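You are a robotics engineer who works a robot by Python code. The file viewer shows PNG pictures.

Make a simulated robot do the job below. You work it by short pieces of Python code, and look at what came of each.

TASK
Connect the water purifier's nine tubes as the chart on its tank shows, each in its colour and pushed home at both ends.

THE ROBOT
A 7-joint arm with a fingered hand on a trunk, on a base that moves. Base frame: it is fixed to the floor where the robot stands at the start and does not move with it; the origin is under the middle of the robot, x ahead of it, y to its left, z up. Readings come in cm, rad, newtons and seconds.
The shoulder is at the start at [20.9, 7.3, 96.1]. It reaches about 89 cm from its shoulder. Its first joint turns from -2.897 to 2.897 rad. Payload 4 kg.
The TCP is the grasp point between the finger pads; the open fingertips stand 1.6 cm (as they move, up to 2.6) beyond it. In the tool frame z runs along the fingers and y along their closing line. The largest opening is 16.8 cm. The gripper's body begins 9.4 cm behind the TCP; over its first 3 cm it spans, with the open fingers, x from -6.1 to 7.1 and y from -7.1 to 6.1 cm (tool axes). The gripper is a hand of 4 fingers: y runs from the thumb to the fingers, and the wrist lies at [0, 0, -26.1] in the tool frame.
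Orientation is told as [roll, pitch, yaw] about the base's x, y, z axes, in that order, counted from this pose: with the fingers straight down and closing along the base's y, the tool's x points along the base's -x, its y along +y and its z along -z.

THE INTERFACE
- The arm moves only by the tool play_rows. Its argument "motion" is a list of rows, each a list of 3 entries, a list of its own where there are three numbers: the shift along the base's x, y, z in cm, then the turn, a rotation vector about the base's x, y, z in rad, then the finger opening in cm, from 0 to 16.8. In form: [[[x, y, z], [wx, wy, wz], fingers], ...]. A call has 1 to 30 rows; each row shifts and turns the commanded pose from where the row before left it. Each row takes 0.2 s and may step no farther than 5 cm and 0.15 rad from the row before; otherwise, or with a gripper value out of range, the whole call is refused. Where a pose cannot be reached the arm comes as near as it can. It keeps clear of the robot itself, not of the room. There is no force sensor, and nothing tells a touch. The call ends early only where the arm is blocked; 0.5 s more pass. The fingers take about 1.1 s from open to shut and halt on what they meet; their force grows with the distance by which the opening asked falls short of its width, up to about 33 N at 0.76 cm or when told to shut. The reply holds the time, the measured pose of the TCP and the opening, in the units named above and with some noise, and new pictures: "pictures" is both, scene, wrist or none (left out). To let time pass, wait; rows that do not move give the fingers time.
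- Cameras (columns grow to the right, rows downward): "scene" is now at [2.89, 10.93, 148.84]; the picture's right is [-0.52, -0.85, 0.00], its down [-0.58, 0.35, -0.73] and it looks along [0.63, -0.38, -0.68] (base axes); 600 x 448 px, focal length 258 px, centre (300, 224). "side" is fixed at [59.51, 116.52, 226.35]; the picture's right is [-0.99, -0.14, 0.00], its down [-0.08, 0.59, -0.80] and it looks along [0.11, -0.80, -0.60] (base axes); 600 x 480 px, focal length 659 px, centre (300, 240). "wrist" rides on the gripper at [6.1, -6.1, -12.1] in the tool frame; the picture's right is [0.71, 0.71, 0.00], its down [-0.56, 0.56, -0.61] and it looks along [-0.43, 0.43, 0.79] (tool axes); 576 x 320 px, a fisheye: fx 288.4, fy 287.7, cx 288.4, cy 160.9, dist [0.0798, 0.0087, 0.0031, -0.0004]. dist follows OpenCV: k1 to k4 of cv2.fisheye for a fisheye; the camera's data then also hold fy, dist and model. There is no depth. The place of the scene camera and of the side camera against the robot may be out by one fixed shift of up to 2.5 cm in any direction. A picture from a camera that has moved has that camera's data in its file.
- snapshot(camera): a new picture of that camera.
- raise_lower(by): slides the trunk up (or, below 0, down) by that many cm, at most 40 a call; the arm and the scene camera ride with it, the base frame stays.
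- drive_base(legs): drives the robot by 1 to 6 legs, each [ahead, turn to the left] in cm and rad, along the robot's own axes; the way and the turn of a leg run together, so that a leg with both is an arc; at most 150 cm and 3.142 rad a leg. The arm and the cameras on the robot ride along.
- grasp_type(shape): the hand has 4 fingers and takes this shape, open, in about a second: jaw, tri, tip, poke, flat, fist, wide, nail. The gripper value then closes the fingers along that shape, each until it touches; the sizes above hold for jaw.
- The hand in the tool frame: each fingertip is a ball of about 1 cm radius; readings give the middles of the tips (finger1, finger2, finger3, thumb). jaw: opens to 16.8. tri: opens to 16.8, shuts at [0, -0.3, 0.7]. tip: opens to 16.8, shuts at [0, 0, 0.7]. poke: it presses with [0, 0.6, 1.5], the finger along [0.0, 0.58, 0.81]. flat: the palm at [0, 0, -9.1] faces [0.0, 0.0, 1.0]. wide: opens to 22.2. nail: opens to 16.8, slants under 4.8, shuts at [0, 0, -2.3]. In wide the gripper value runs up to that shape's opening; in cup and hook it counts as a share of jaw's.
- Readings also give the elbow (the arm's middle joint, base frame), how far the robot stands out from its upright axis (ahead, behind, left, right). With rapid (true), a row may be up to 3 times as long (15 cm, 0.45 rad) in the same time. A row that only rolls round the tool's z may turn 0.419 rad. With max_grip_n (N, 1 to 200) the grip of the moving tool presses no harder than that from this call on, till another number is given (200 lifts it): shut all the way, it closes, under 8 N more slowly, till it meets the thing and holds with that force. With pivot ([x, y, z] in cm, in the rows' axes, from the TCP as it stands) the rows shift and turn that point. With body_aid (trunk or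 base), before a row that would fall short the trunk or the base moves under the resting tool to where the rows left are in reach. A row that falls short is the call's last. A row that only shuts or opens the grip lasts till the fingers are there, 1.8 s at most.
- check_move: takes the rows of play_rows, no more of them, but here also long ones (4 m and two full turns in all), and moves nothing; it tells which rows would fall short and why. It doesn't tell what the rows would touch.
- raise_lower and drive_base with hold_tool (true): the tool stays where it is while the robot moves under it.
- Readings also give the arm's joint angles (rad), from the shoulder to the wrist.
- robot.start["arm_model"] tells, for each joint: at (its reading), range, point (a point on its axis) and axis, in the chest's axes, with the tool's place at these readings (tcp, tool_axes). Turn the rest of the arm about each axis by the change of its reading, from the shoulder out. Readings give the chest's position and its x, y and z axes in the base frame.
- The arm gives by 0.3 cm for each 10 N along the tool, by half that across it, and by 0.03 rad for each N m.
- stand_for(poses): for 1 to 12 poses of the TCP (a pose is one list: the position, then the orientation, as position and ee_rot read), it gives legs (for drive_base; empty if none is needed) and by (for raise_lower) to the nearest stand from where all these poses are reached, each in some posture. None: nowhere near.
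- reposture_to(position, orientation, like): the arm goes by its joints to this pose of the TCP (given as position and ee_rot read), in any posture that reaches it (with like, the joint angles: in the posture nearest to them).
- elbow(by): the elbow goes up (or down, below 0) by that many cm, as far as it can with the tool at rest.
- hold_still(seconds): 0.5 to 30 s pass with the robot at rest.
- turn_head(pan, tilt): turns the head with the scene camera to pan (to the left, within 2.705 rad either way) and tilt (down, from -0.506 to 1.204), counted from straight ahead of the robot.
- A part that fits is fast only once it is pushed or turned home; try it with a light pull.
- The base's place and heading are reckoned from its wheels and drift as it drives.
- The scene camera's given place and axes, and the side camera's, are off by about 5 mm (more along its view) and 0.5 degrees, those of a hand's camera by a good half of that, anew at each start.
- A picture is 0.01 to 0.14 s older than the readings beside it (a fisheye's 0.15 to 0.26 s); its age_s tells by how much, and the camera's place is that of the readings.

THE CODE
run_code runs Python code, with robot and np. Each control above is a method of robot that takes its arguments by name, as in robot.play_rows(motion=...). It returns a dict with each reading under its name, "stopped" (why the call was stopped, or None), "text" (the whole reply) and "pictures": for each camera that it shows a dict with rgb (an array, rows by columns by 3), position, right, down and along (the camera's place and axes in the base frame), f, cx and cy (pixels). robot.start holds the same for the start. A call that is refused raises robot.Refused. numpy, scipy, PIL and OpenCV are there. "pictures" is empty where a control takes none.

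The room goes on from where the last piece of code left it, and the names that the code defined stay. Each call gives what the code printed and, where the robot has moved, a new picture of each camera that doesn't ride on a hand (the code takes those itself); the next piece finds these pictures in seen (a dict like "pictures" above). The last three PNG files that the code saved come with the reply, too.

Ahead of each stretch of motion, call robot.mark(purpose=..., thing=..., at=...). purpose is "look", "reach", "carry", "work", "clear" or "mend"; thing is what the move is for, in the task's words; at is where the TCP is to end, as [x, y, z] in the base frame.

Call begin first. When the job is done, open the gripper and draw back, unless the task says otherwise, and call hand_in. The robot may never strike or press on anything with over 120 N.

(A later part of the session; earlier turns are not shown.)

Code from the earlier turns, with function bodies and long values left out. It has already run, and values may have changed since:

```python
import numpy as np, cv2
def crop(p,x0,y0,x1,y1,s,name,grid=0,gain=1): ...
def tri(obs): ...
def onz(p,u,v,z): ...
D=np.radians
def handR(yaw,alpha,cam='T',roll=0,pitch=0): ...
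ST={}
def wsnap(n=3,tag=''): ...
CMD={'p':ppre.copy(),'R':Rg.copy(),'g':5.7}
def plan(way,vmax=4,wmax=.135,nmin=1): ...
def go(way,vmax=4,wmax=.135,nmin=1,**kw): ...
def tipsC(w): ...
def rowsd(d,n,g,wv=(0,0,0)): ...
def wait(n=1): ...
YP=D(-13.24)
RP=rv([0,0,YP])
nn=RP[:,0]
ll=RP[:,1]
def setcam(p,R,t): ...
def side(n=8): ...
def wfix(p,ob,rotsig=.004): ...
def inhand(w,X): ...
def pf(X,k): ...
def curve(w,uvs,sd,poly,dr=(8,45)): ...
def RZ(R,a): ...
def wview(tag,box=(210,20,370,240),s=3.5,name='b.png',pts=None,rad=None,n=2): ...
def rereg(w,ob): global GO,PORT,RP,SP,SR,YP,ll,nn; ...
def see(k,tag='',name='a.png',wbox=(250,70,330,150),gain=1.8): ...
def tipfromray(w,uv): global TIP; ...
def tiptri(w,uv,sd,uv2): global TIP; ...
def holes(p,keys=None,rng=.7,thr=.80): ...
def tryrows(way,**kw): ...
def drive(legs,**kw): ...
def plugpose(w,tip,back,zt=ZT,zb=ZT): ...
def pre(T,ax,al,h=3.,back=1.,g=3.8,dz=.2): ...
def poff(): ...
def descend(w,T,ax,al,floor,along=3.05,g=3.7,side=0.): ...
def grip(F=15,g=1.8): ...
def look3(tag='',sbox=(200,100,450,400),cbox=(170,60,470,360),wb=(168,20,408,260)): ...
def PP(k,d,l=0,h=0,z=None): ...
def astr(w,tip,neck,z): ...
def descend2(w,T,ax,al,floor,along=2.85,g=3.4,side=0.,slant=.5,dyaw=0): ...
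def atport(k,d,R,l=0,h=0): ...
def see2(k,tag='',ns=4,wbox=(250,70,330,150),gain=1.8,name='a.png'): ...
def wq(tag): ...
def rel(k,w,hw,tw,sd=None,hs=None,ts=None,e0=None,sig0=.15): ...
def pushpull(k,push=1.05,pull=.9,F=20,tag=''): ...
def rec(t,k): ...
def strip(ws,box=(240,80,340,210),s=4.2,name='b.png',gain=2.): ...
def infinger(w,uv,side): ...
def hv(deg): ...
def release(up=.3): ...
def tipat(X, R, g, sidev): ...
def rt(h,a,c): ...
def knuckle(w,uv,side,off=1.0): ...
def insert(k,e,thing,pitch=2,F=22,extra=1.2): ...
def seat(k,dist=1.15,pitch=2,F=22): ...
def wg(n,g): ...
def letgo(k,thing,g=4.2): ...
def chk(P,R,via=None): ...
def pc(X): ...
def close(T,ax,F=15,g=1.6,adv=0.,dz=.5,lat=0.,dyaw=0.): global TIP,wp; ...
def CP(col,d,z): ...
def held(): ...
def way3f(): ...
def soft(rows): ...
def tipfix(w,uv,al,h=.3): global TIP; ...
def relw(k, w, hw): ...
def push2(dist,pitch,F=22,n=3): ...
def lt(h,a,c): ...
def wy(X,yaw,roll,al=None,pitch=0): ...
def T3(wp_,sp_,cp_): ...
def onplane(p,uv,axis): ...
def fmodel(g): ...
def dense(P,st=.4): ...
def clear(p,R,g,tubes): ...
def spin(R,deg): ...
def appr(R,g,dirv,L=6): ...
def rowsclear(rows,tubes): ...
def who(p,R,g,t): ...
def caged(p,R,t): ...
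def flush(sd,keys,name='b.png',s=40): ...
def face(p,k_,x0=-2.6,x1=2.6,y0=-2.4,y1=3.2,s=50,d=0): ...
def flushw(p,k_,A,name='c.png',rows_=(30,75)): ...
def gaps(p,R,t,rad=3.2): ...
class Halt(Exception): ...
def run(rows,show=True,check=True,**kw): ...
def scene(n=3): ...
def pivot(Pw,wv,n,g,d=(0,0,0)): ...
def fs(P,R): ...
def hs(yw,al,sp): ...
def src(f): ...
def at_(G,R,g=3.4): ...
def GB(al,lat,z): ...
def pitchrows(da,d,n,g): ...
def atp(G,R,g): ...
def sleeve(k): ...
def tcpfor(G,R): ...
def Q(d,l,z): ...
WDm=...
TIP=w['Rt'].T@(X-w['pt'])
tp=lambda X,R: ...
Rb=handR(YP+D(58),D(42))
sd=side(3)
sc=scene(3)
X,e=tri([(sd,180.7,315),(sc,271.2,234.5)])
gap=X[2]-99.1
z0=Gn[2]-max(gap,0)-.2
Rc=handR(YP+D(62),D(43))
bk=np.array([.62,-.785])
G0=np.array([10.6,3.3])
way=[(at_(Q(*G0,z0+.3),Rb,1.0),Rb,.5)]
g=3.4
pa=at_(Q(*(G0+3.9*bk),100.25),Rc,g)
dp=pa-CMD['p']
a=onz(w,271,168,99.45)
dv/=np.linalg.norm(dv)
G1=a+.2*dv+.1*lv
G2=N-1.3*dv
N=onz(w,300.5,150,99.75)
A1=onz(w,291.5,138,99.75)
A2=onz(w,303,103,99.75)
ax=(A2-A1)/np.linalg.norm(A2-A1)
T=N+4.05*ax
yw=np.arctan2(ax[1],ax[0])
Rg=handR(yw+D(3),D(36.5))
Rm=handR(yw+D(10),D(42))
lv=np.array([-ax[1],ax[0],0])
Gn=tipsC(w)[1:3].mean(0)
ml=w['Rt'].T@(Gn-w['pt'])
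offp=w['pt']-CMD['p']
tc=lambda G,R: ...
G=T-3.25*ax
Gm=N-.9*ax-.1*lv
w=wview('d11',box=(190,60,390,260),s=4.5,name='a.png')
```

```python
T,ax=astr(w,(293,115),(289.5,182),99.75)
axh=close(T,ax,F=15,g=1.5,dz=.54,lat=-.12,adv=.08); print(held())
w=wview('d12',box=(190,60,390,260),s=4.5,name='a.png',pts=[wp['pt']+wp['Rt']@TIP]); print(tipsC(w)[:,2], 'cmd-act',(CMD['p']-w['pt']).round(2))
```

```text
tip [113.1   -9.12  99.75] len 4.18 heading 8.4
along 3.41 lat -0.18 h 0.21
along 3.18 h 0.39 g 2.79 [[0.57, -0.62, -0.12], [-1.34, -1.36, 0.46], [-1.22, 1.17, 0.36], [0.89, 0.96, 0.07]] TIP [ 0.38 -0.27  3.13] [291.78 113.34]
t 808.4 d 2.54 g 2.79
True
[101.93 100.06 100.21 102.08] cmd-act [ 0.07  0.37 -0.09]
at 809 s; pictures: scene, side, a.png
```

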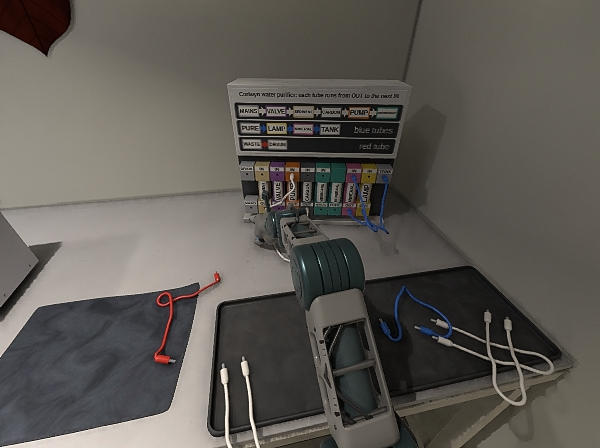

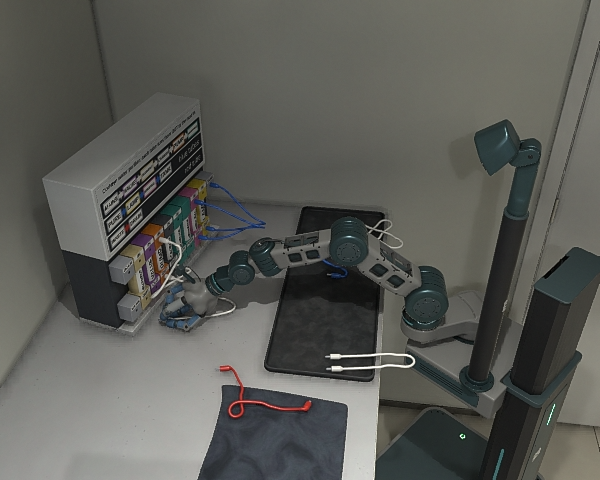

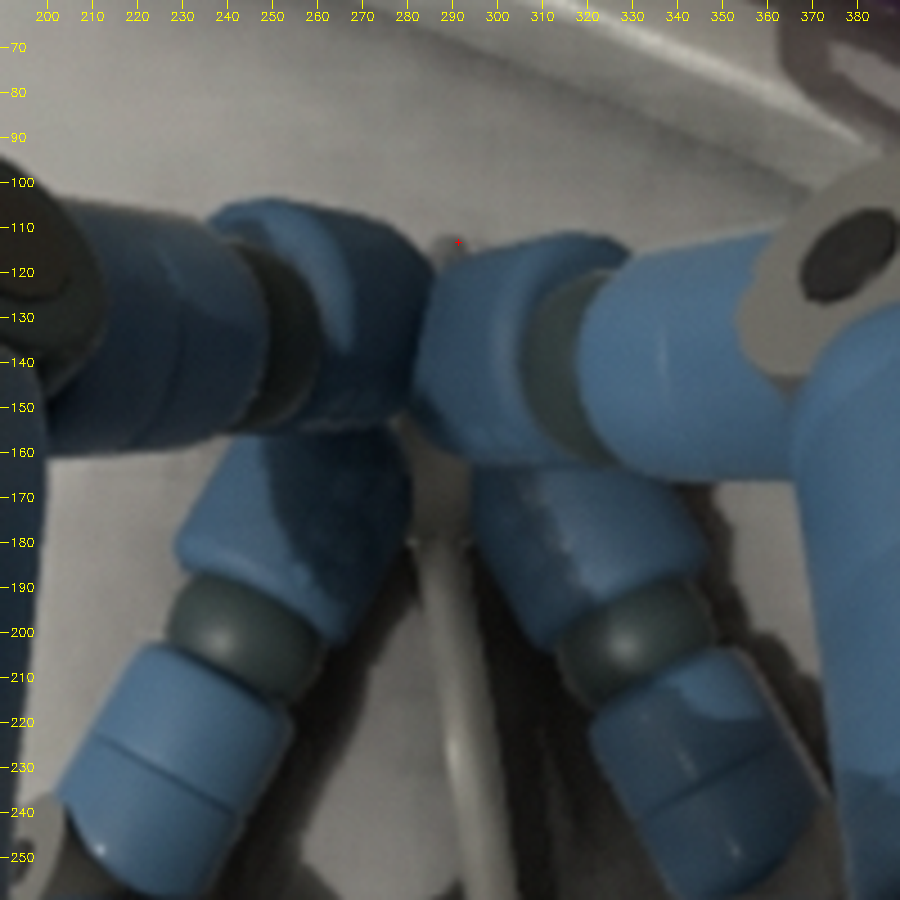

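```python
tipfix(w,(289.5,112),36.5,h=.39); g=1.5
R0=CMD['R'].copy(); Rt5=handR(YP+D(1.5),D(35),roll=D(14)); Ra=handR(YP+D(24),D(36),roll=D(3)); Rb=handR(YP+D(14),D(35),roll=D(9))
way=[(CMD['p']+[0,0,1.3]-1.0*nn,R0,g),(tp(Q(8,8.5,104.5),R0),R0,g),(tp(Q(11,4.5,110),Ra),Ra,g),(tp(Q(10.5,-2.5,114.5),Rb),Rb,g),(tp(Q(6.5,-9,118.3),Rt5),Rt5,g),(atport('t5',.95,Rt5,l=.05,h=.03),Rt5,g)]
rows=plan(way,2.2,.1); print(len(rows),rowsclear(rows,{'wd':WDm}))
robot.mark(purpose='carry',thing='white tube, second plug to MEMBRANE IN',at=way[-1][0].tolist())
r=run(rows,show=False); held()
w,sd=see2('t5','pre t5',ns=8,wbox=(255,80,325,190))
crop(sd,172,208,198,234,30,'b.png',grid=2,gain=1.3); w2=wsnap(4,'e1'); crop(w2,268,90,308,126,22,'c.png',grid=5,gain=2.2)
```

```text
TIP [ 0.38 -0.13  3.3 ]
18 {'wd': 1.5, 'tab': 0.3, 'face': 1.6}
t 813.4 d 2.54 g 2.79
pre t5 ['t5', 't8'] res 0.01 tip [-1.07 -0.06  0.07] off cmd [-0.11 -0.12  0.05] chest [ 0.05 -0.11 -0.11] g 2.79 [[0.57, -0.62, -0.12], [-1.34, -1.36, 0.46], [-1.22, 1.17, 0.36], [0.89, 0.96, 0.07]]
at 817 s; pictures: scene, side, a.png, b.png, c.png
```

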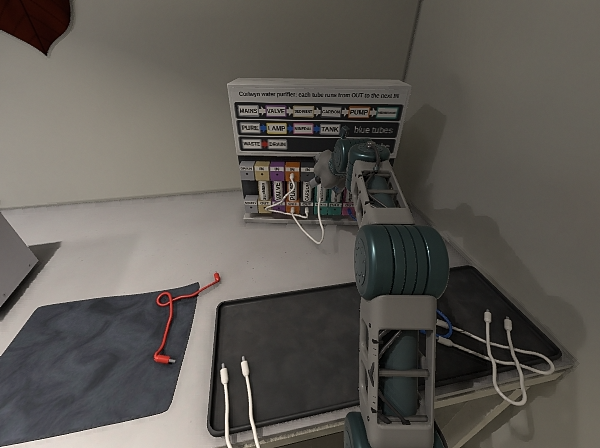

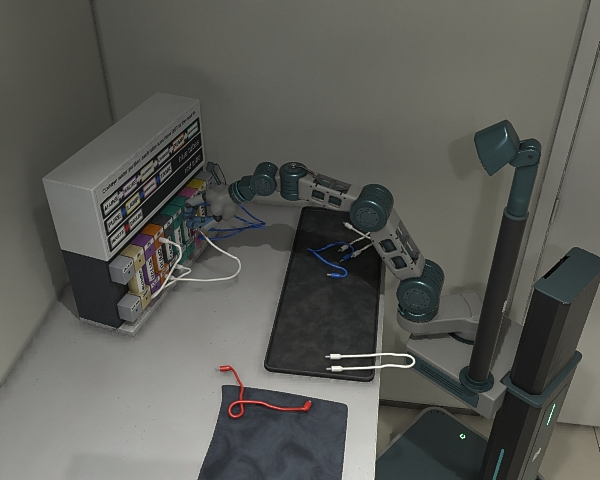

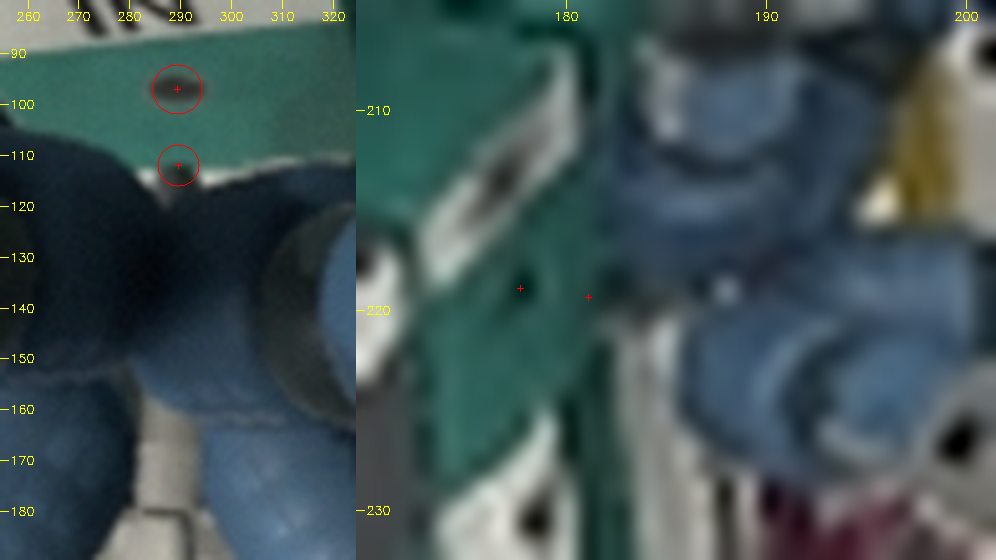

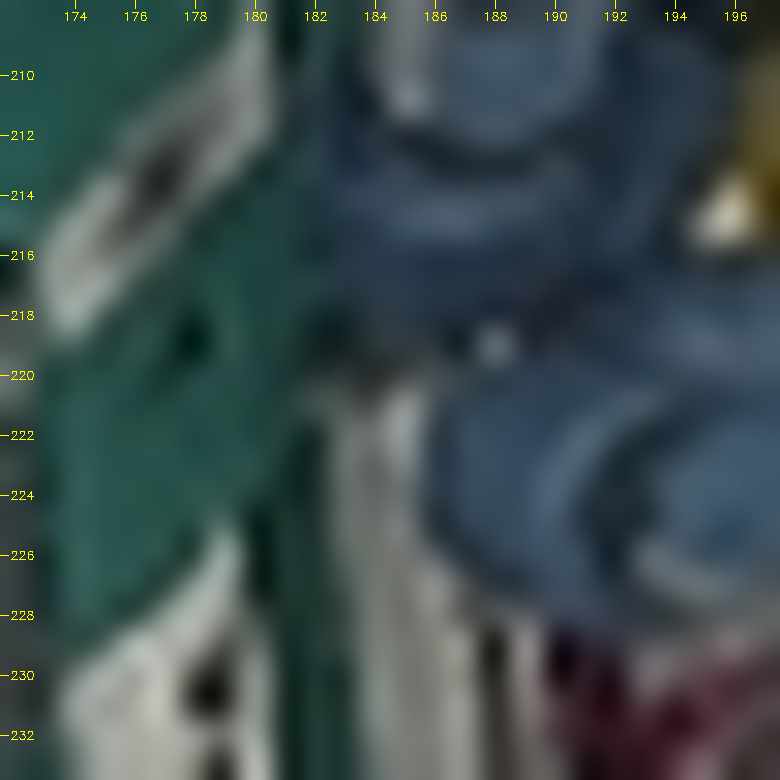

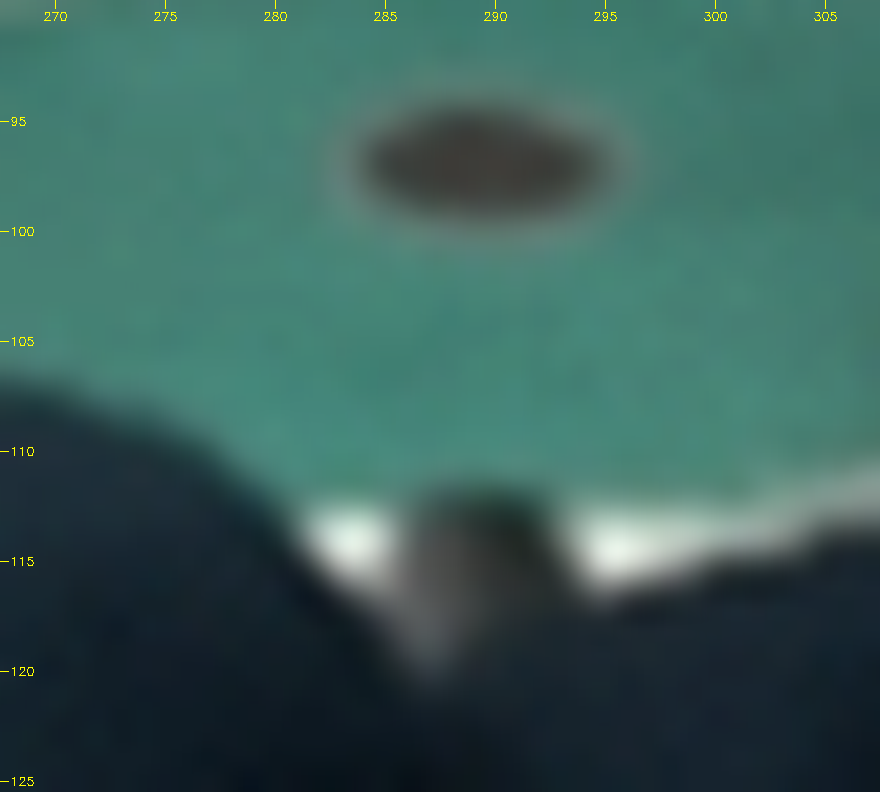

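```python
k='t5'
robot.mark(purpose='work',thing='white tube, plug into MEMBRANE IN',at=list(CMD['p']+nn*2.4))
r=run(rowsd(RP@np.array([.6,.09,.02]),2,1.5)+rowsd(RP@np.array([.85,0,0]),3,1.5)+wait(1),show=False,check=False); held(); w1=rec('in',k)
crop(w1,260,96,316,190,8,'a.png',grid=10,gain=2.2)
sd=side(8); crop(sd,170,208,196,234,30,'b.png',grid=2,gain=1.3)
```

```text
t 819.0 d 2.11 g 1.65
in tip [ 0.44 -0.21 -0.  ] off [-0.05 -0.36 -0.04] chest [ 0.04 -0.13 -0.11] g 1.65 [[0.98, -0.96, 0.54], [-1.13, -1.15, 0.57], [-0.98, 0.95, 0.5], [1.22, 1.22, 0.59]]
at 819 s; pictures: scene, side, a.png, b.png
```

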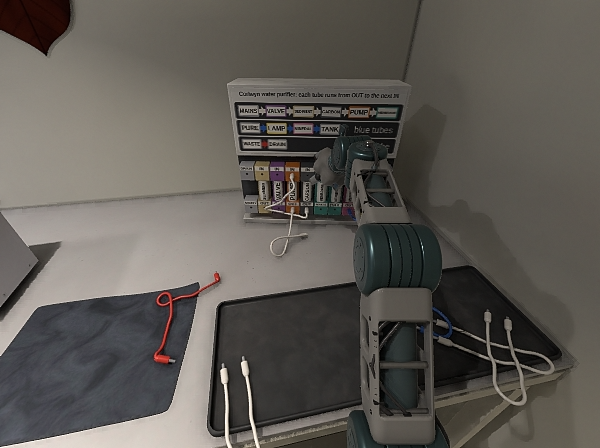

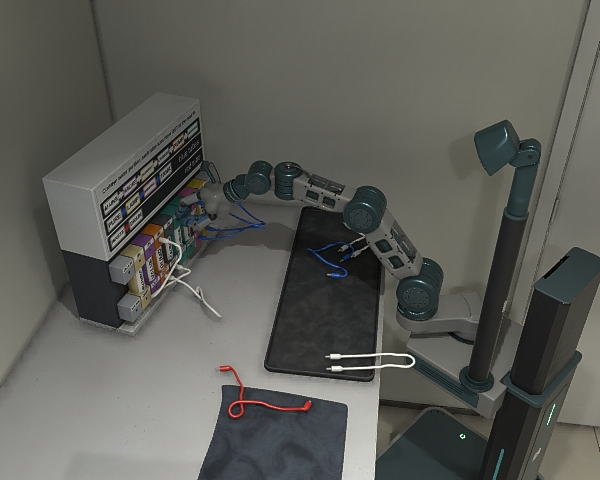

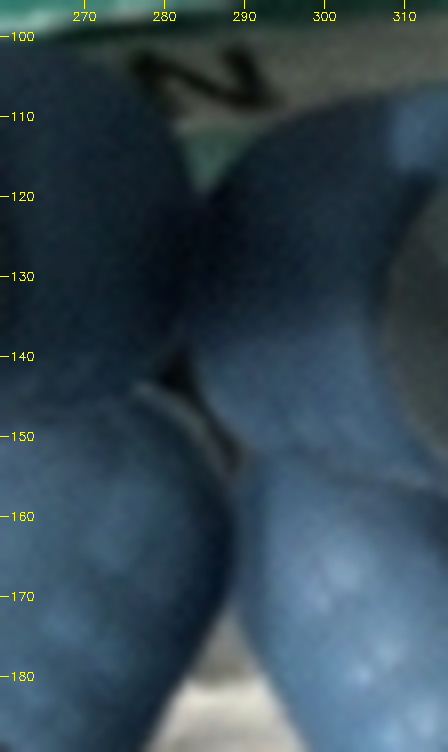

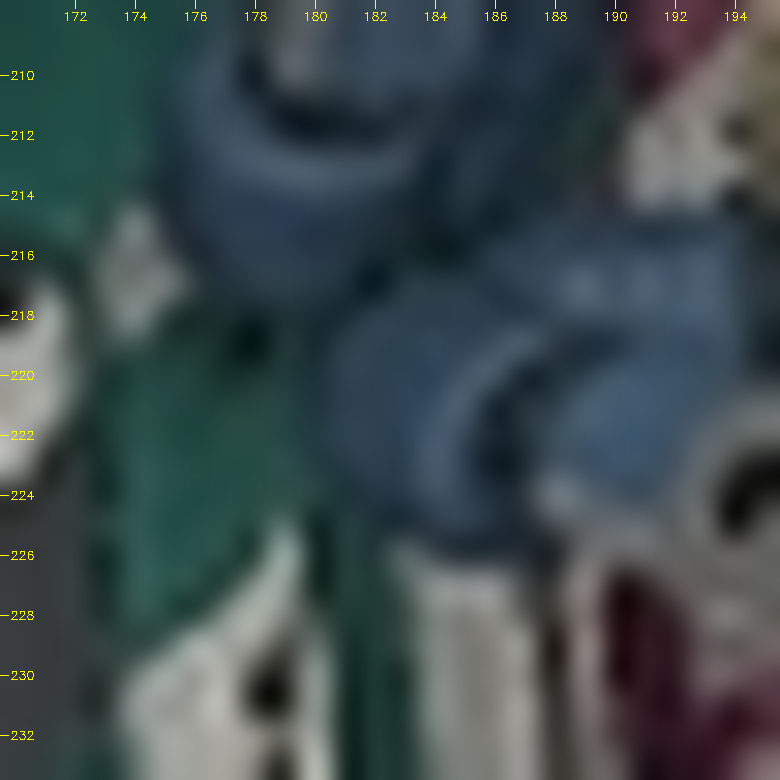

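```python
sd0=side(8); crop(sd0,170,260,250,330,11,'b.png',grid=10,gain=1.1)
sc0=scene(8); crop(sc0,255,215,325,265,13,'c.png',grid=10,gain=1.1)
Rv=handR(YP-D(20),D(42)); Rm=handR(YP-D(3),D(38),roll=D(6))
way=[(CMD['p']-2*nn,CMD['R'],2.2),(at_(Q(8,-8.5,118),Rm,3.4),Rm,3.4),(at_(Q(12.5,-1.5,114),Rv,3.4),Rv,3.4),(at_(Q(13.2,2.6,106.5),Rv,3.4),Rv,3.4)]
robot.mark(purpose='mend',thing='white tube, loose leg',at=way[-1][0].tolist())
r=go(way,3,.1,show=False,max_grip_n=20)
w=wview('f1',box=(110,0,470,320),s=2.6,name='a.png')
```

```text
at 822 s; pictures: scene, side, b.png, c.png, a.png
```

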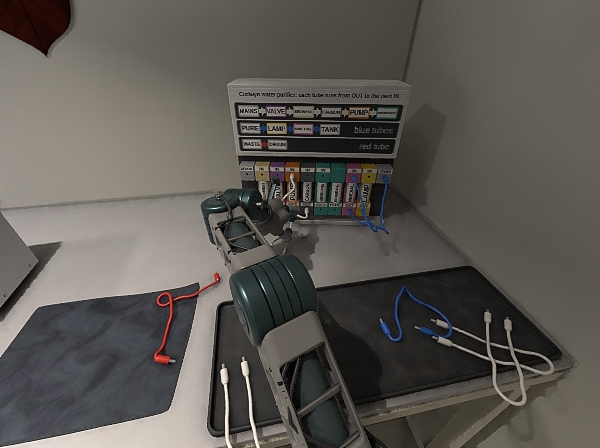

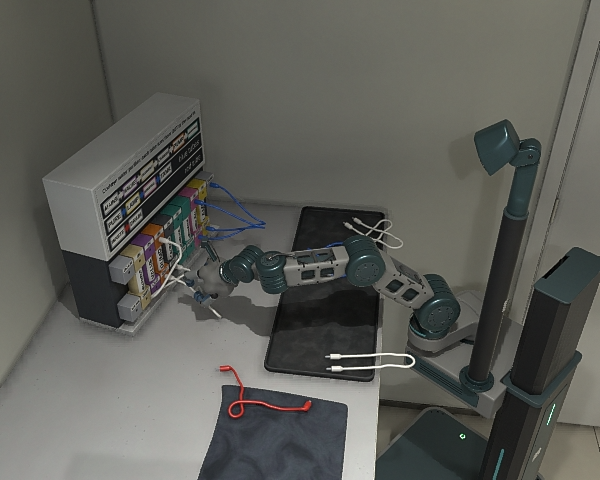

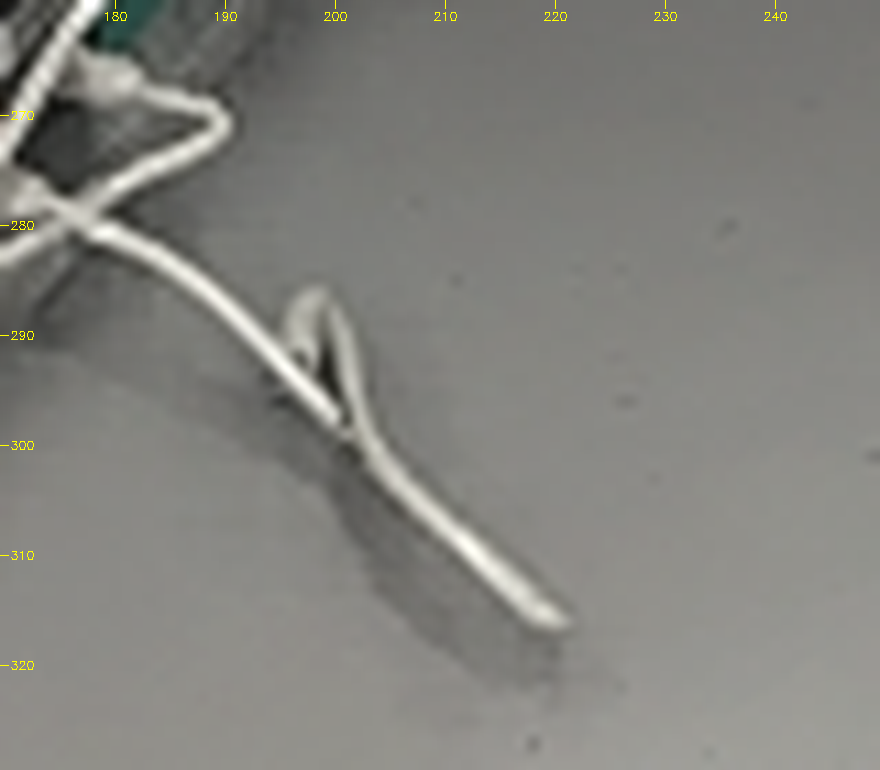

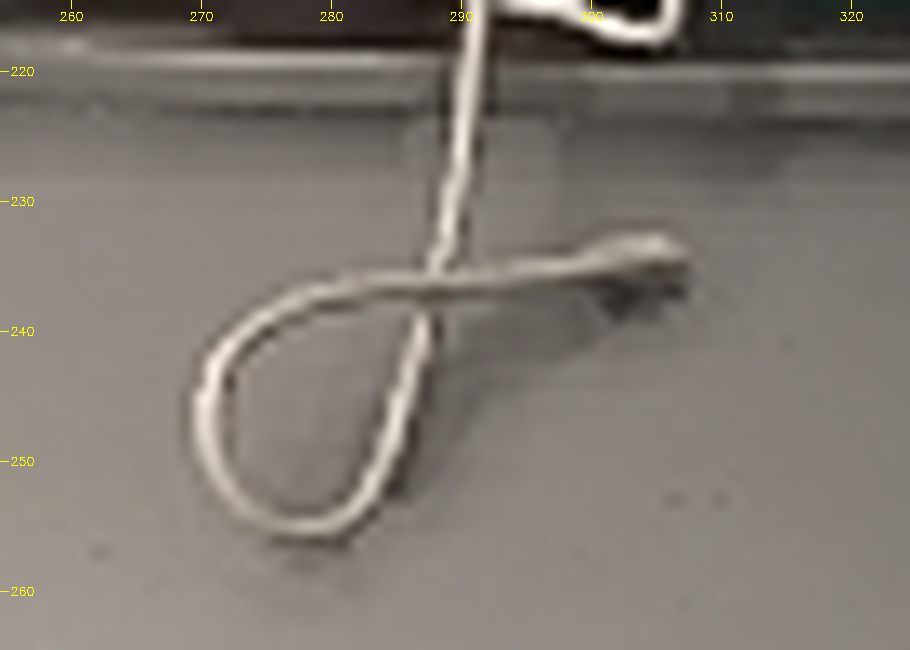

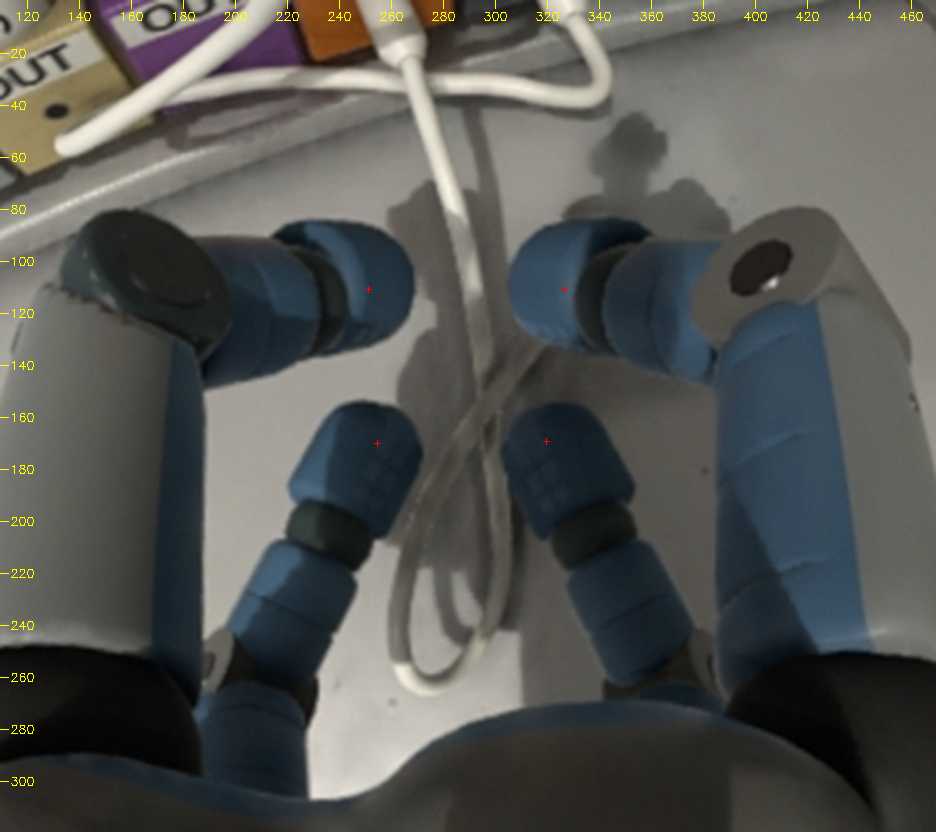

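```python
polyS=[(199,287),(201,293),(203,300),(207,304.5),(213,310),(218,314.5),(221,316)]
polyC=[(305,234),(296,235.3),(288,236),(280,236.5),(274,239.5),(270.5,245),(271,251),(275,255)]
uvW=[(297,155),(281,177),(269,200),(264,225)]
A=curve(w,uvW,sd0,polyS,dr=(15,26)); B=curve(w,uvW,sc0,polyC,dr=(16,23))
for a,b_ in zip(A,B): print(pf(a,'b3').round(1),a[2].round(1),'|',pf(b_,'b3').round(1),b_[2].round(1))
C=(A+B)/2; Gt=.75*C[1]+.25*C[2]; print(pf(Gt,'b3'),Gt[2])
assert np.linalg.norm(Gt-Q(13.3,3,103.7))<1
g=3.4; Rg=handR(YP-D(23),D(42))
r=go([(at_(Gt+.2*ll+[0,0,.3],Rg,g),Rg,g)],1.3,.08,show=False)
p1=at_(Gt+.25*ll-[0,0,.05],Rg,1.0); dp=p1-CMD['p']
r=run(rowsd(dp*.6,1,2.2)+rowsd(dp*.4,1,1.0)+rowsd([0,0,0],2,.5),max_grip_n=10,show=False); held()
w=wview('f2',box=(150,40,430,300),s=3.3,name='c.png')
f=np.array(ST['fingertips']); assert np.linalg.norm(f[1]-f[2])>1.84
g=.5
Ra=handR(YP-D(22),D(38)); Rb=handR(YP-D(12),D(33)); Rc_=handR(YP+D(18),D(33)); Rd=handR(YP+D(40),D(36))
R1=handR(YP+D(42),D(38)); R2=handR(YP+D(36),D(41)); R3=handR(YP+D(33),D(43))
way=[(at_(Q(14.3,2.8,107.5),Ra,1.),Ra,g),(at_(Q(16.5,1.5,112.5),Rb,1.),Rb,g),(at_(Q(17,1,114),Rc_,1.),Rc_,g),(at_(Q(14.3,2.5,111.5),Rd,1.),Rd,g),(at_(Q(13.5,3.8,109),R1,1.),R1,g),(at_(Q(14.3,3.8,106),R2,1.),R2,g),(at_(Q(14.5,3.2,102.8),R3,1.),R3,g),(at_(Q(14.3,2.8,100.6),R3,1.),R3,g)]
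robot.mark(purpose='mend',thing='white tube, loose plug',at=way[-1][0].tolist())
r=go(way,2.2,.11,show=False); held()
g=3.4; pa=at_(Q(14.1,2.9,100.45),R3,g); dp=pa-CMD['p']
r=run(rowsd(dp*.5,1,2.2)+rowsd(dp*.5,1,g)+rowsd([0,0,0],1,g),max_grip_n=20,show=False); held()
w=wview('f3',box=(110,0,470,320),s=2.6,name='a.png')
sd=side(3); crop(sd,140,240,280,340,7,'b.png',grid=10,gain=1.2)
```

```text
[-11.9   1.   -3.8] 102.3 | [-12.    1.   -3.3] 102.7
[-13.1   2.6  -2.8] 103.2 | [-13.2   2.6  -2.6] 103.5
[-14.4   3.9  -2.1] 104.0 | [-14.4   3.9  -2.3] 103.8
[-15.8   4.8  -2.1] 104.0 | [-15.8   4.7  -1.8] 104.2
[-13.45   2.94  -2.58] 103.47250421172689
t 824.8 d 1.95 g 0.93
t 829.4 d 1.95 g 0.94
t 830.6 d 3.87 g 3.33
at 831 s; pictures: scene, side, c.png, a.png, b.png
```

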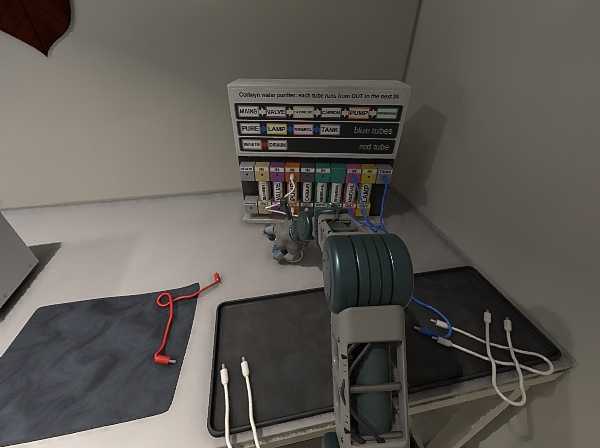

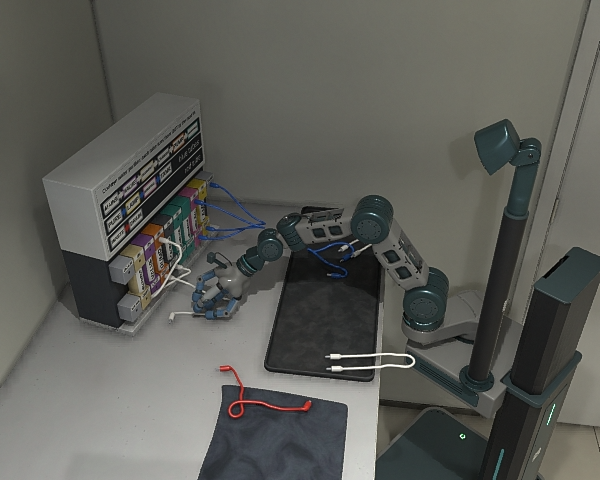

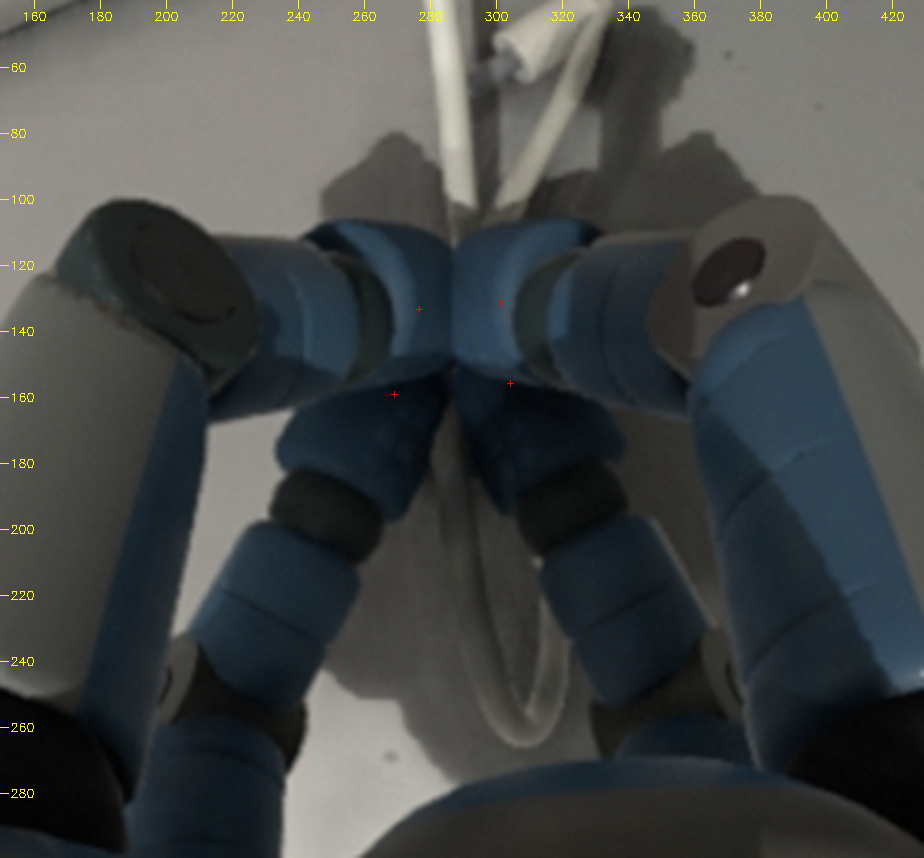

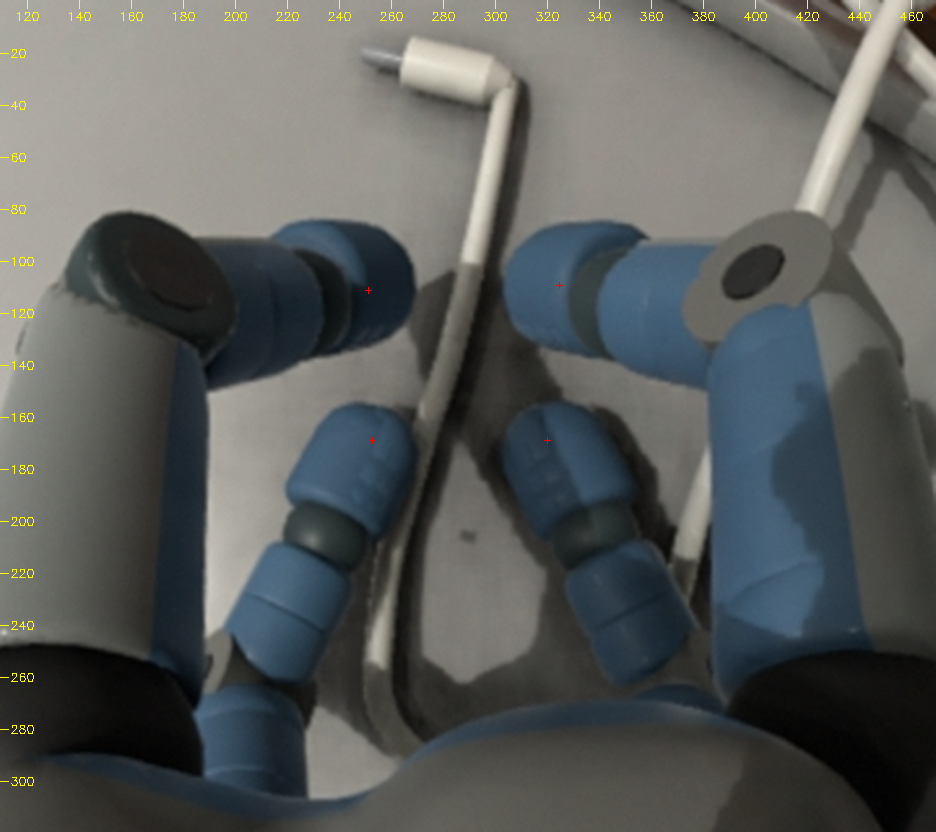

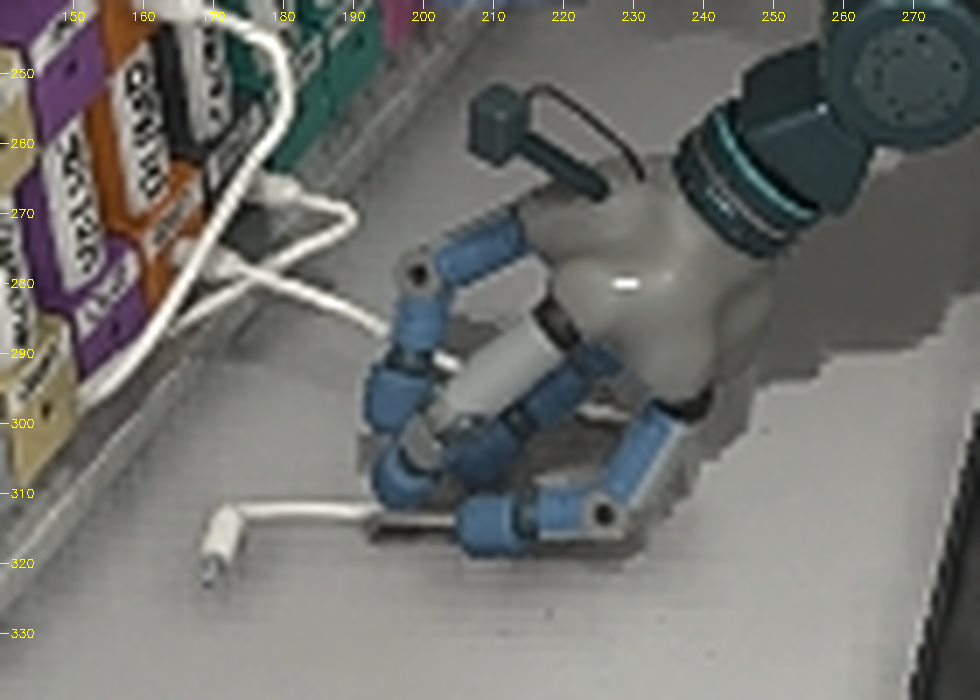

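```python
N=onz(w,305,31,99.7); a=onz(w,272,165,99.45); print(pf(N,'b3'),pf(a,'b3'),tipsC(w)[:,2])
dv=(N-a)*[1,1,0]; dv/=np.linalg.norm(dv); lv=np.array([-dv[1],dv[0],0]); Gp=N-3.5*dv+.25*lv; Gp[2]=100.15
R12=handR(YP+D(27),D(44)); Rm=handR(YP+D(30),D(47)); Gm=.8*a+.2*Gp+.3*lv; Gm[2]=100.45
r=go([(at_(Gm,Rm,g),Rm,g),(at_(Gp,R12,g),R12,g)],1.4,.07,show=False); held()
w=wview('f4',box=(150,40,430,300),s=3.3,name='a.png'); print([pf(x,'b3').round(2) for x in tipsC(w)])
```

```text
[-5.53  6.74 -6.35] [-14.39   3.5   -6.6 ] [103.09 100.38 100.29 103.12]
t 832.3 d 3.71 g 3.27
[array([-5.68,  5.19, -3.21]), array([-8.09,  3.97, -5.89]), array([-9.73,  7.3 , -5.92]), array([-7.46,  8.4 , -3.17])]
at 832 s; pictures: scene, side, a.png
```

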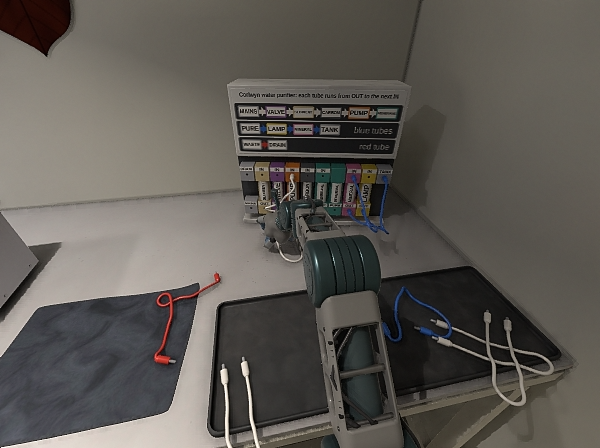

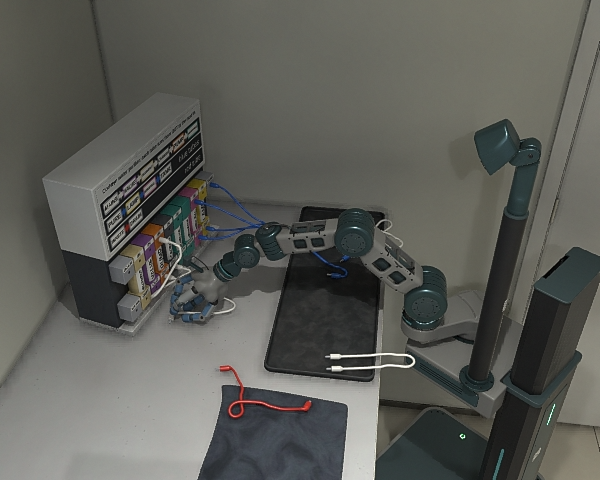

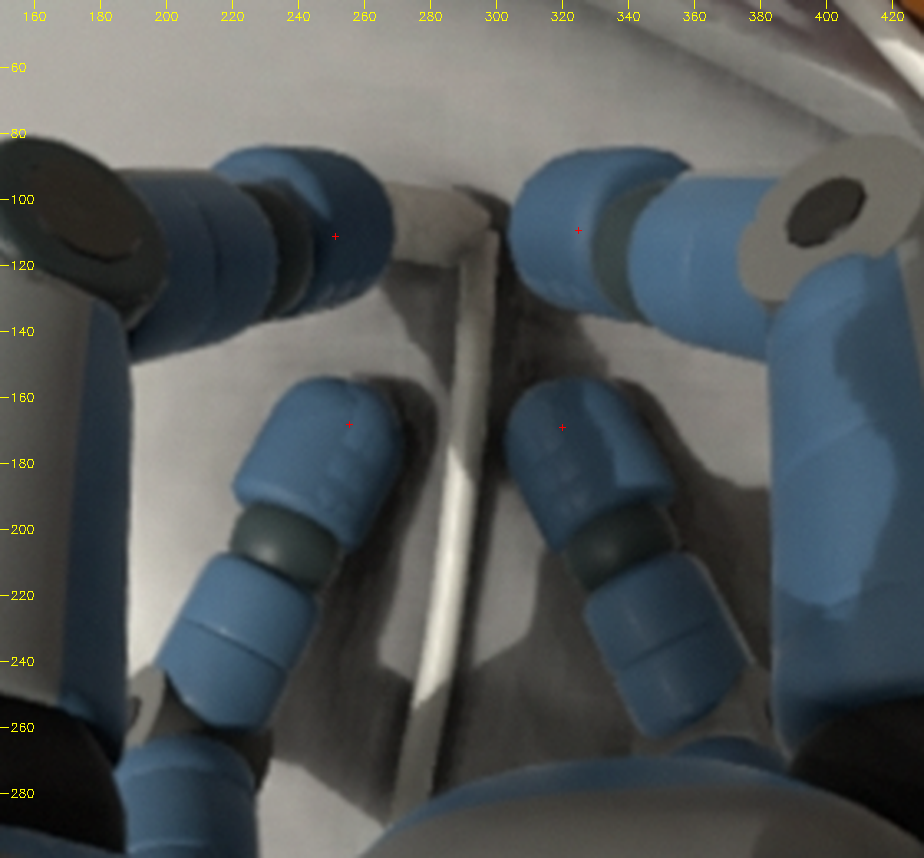

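```python
a=onz(w,290.5,170,99.45); offp=w['pt']-CMD['p']
R12=handR(YP+D(26),D(42)); p1=at_(np.r_[a[:2]-offp[:2],99.87],R12,1.0); dp=p1-CMD['p']; wv=Rotation.from_matrix(R12@CMD['R'].T).as_rotvec() if 'Rotation' in globals() else np.zeros(3)
r=run(rowsd(dp*.55,1,1.9,wv*.5)+rowsd(dp*.45,1,1.0,wv*.5)+rowsd([0,0,0],2,.5),max_grip_n=10,show=False); held()
g=.5; Ra=handR(YP+D(36),D(42)); Rb=handR(YP+D(58),D(42))
way=[(at_(Q(9.5,4.9,101.8),Ra,1.),Ra,g),(at_(Q(10.4,3.8,104.7),Rb,1.),Rb,g)]
r=go(way,1.4,.1,show=False); held()
w=wq('f5'); crop(w,110,0,470,320,2.6,'c.png',grid=20,gain=1.5)
z0=103.75
Rc=handR(YP+D(62),D(43)); bk=np.array([.62,-.785]); G0=np.array([10.4,3.8])
way=[(at_(Q(*G0,z0+.3),Rb,1.0),Rb,.5)]
for s,dz in ((.5,.15),(2.0,.7),(3.4,2.0),(4.0,3.3)):
    way.append((at_(Q(*(G0+s*bk),z0-dz),Rc,1.0),Rc,.5))
way.append((at_(Q(*(G0+4.1*bk),100.15),Rc,1.0),Rc,.5))
r=go(way,1.3,.08,show=False); held()
g=3.4; pa=at_(Q(*(G0+3.9*bk+[.3,.3]),100.25),Rc,g); dp=pa-CMD['p']
robot.mark(purpose='reach',thing='white tube, second plug',at=Q(9,6,101).tolist())
r=run(rowsd(dp*.5,1,2.2)+rowsd(dp*.5,1,g)+rowsd([0,0,0],1,g),max_grip_n=20,show=False); held()
w=wview('f6',box=(150,0,430,300),s=3,name='a.png'); print([pf(x,'b3').round(2) for x in tipsC(w)])
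```

```text
t 838.4 d 1.85 g 1.0
t 840.3 d 1.85 g 1.0
t 843.0 d 1.85 g 1.0
t 844.3 d 3.87 g 3.37
[array([-10.39,   2.1 ,  -3.03]), array([-11.36,  -0.16,  -5.92]), array([-14.78,   1.65,  -5.88]), array([-13.49,   3.9 ,  -3.1 ])]
at 844 s; pictures: scene, side, c.png, a.png
```

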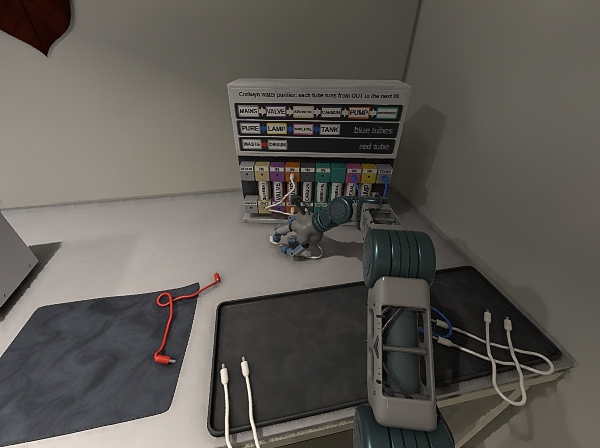

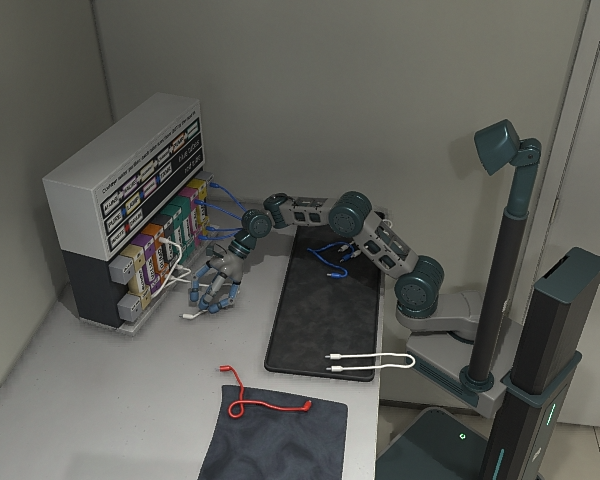

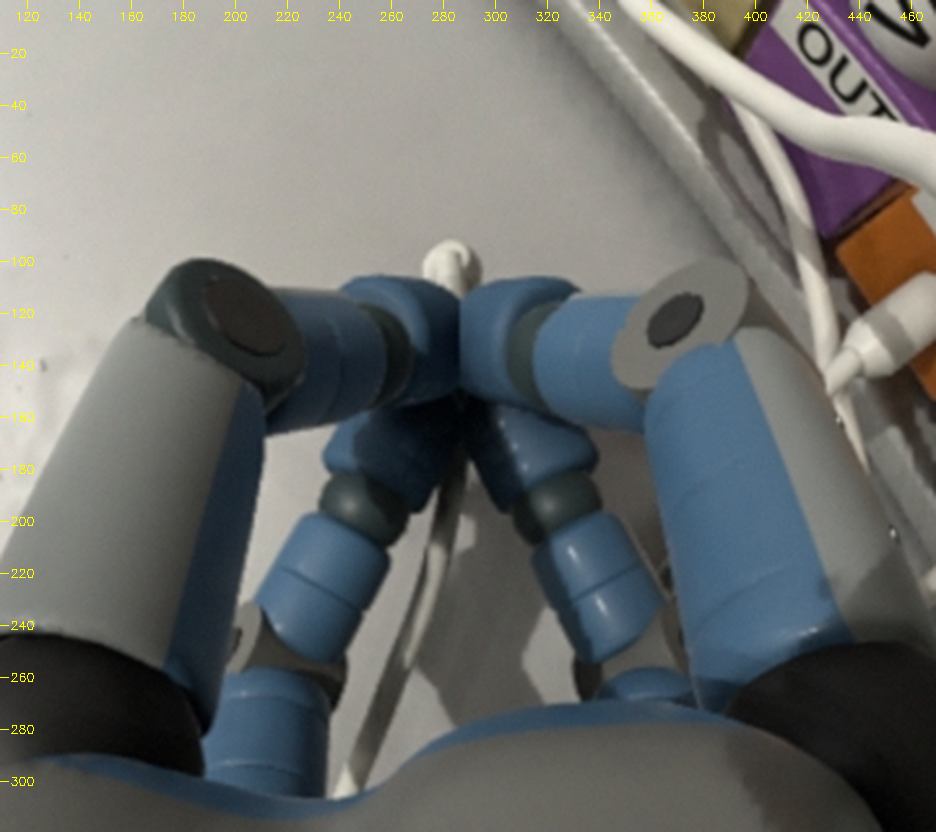

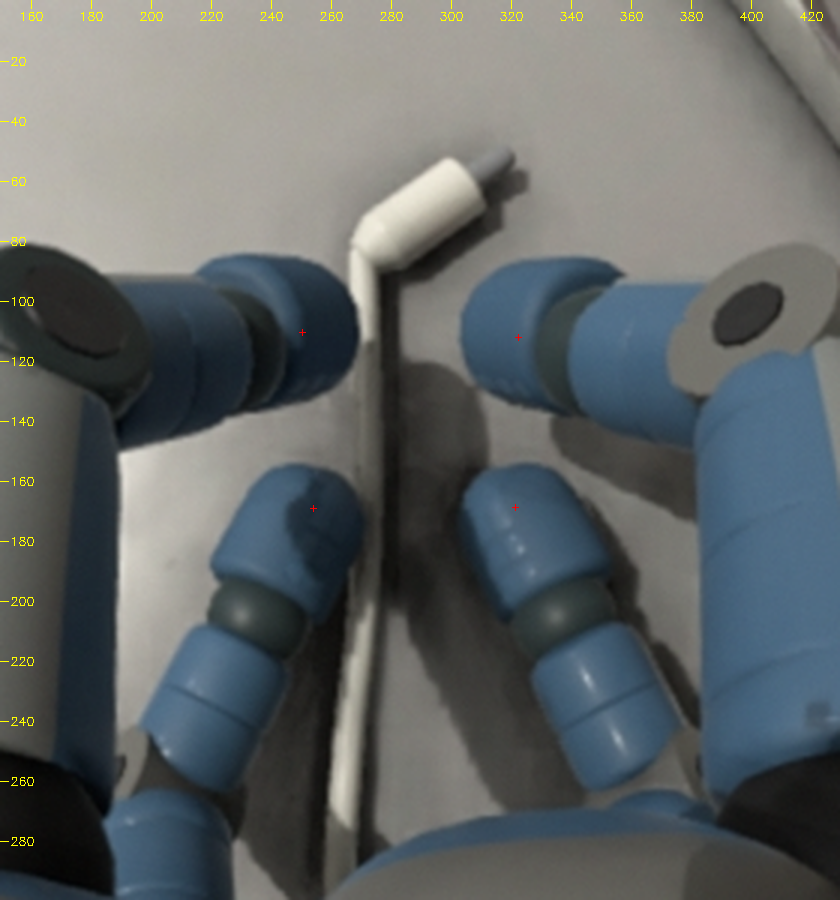

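```python
N=onz(w,270,83,99.7); a=onz(w,273,168,99.45); print(pf(N,'b3'),pf(a,'b3'))
dv=(N-a)*[1,1,0]; dv/=np.linalg.norm(dv); lv=np.array([-dv[1],dv[0],0]); offp=w['pt']-CMD['p']; print(offp,np.degrees(np.arctan2(dv[1],dv[0])-YP))
Gn=tipsC(w)[1:3].mean(0); ml=w['Rt'].T@(Gn-w['pt']); tc=lambda G,R:G-R@ml-offp*[.7,.7,1]
Rm=handR(YP+D(57),D(48)); Rg=handR(YP+D(48),D(47))
G1=a+.2*dv+.35*lv; G1[2]=100.4; G2=N+.3*dv-.1*lv; G2[2]=100.2
r=go([(tc(G1,Rm),Rm,g),(tc(.5*(G1+G2)+.2*lv,Rm),Rm,g),(tc(G2,Rg),Rg,g)],1.1,.07,show=False)
w=wview('f7',box=(190,40,390,260),s=4.2,name='a.png'); print([pf(x,'b3').round(2) for x in tipsC(w)])
```

```text
[-11.44   6.16  -6.35] [-13.78   1.29  -6.6 ]
[-0.01 -0.25 -0.02] 64.35932401634678
[array([-8.4 ,  6.98, -3.07]), array([-10.11,   4.82,  -5.6 ]), array([-12.8 ,   7.4 ,  -5.61]), array([-10.99,   9.45,  -3.14])]
at 846 s; pictures: scene, side, a.png
```

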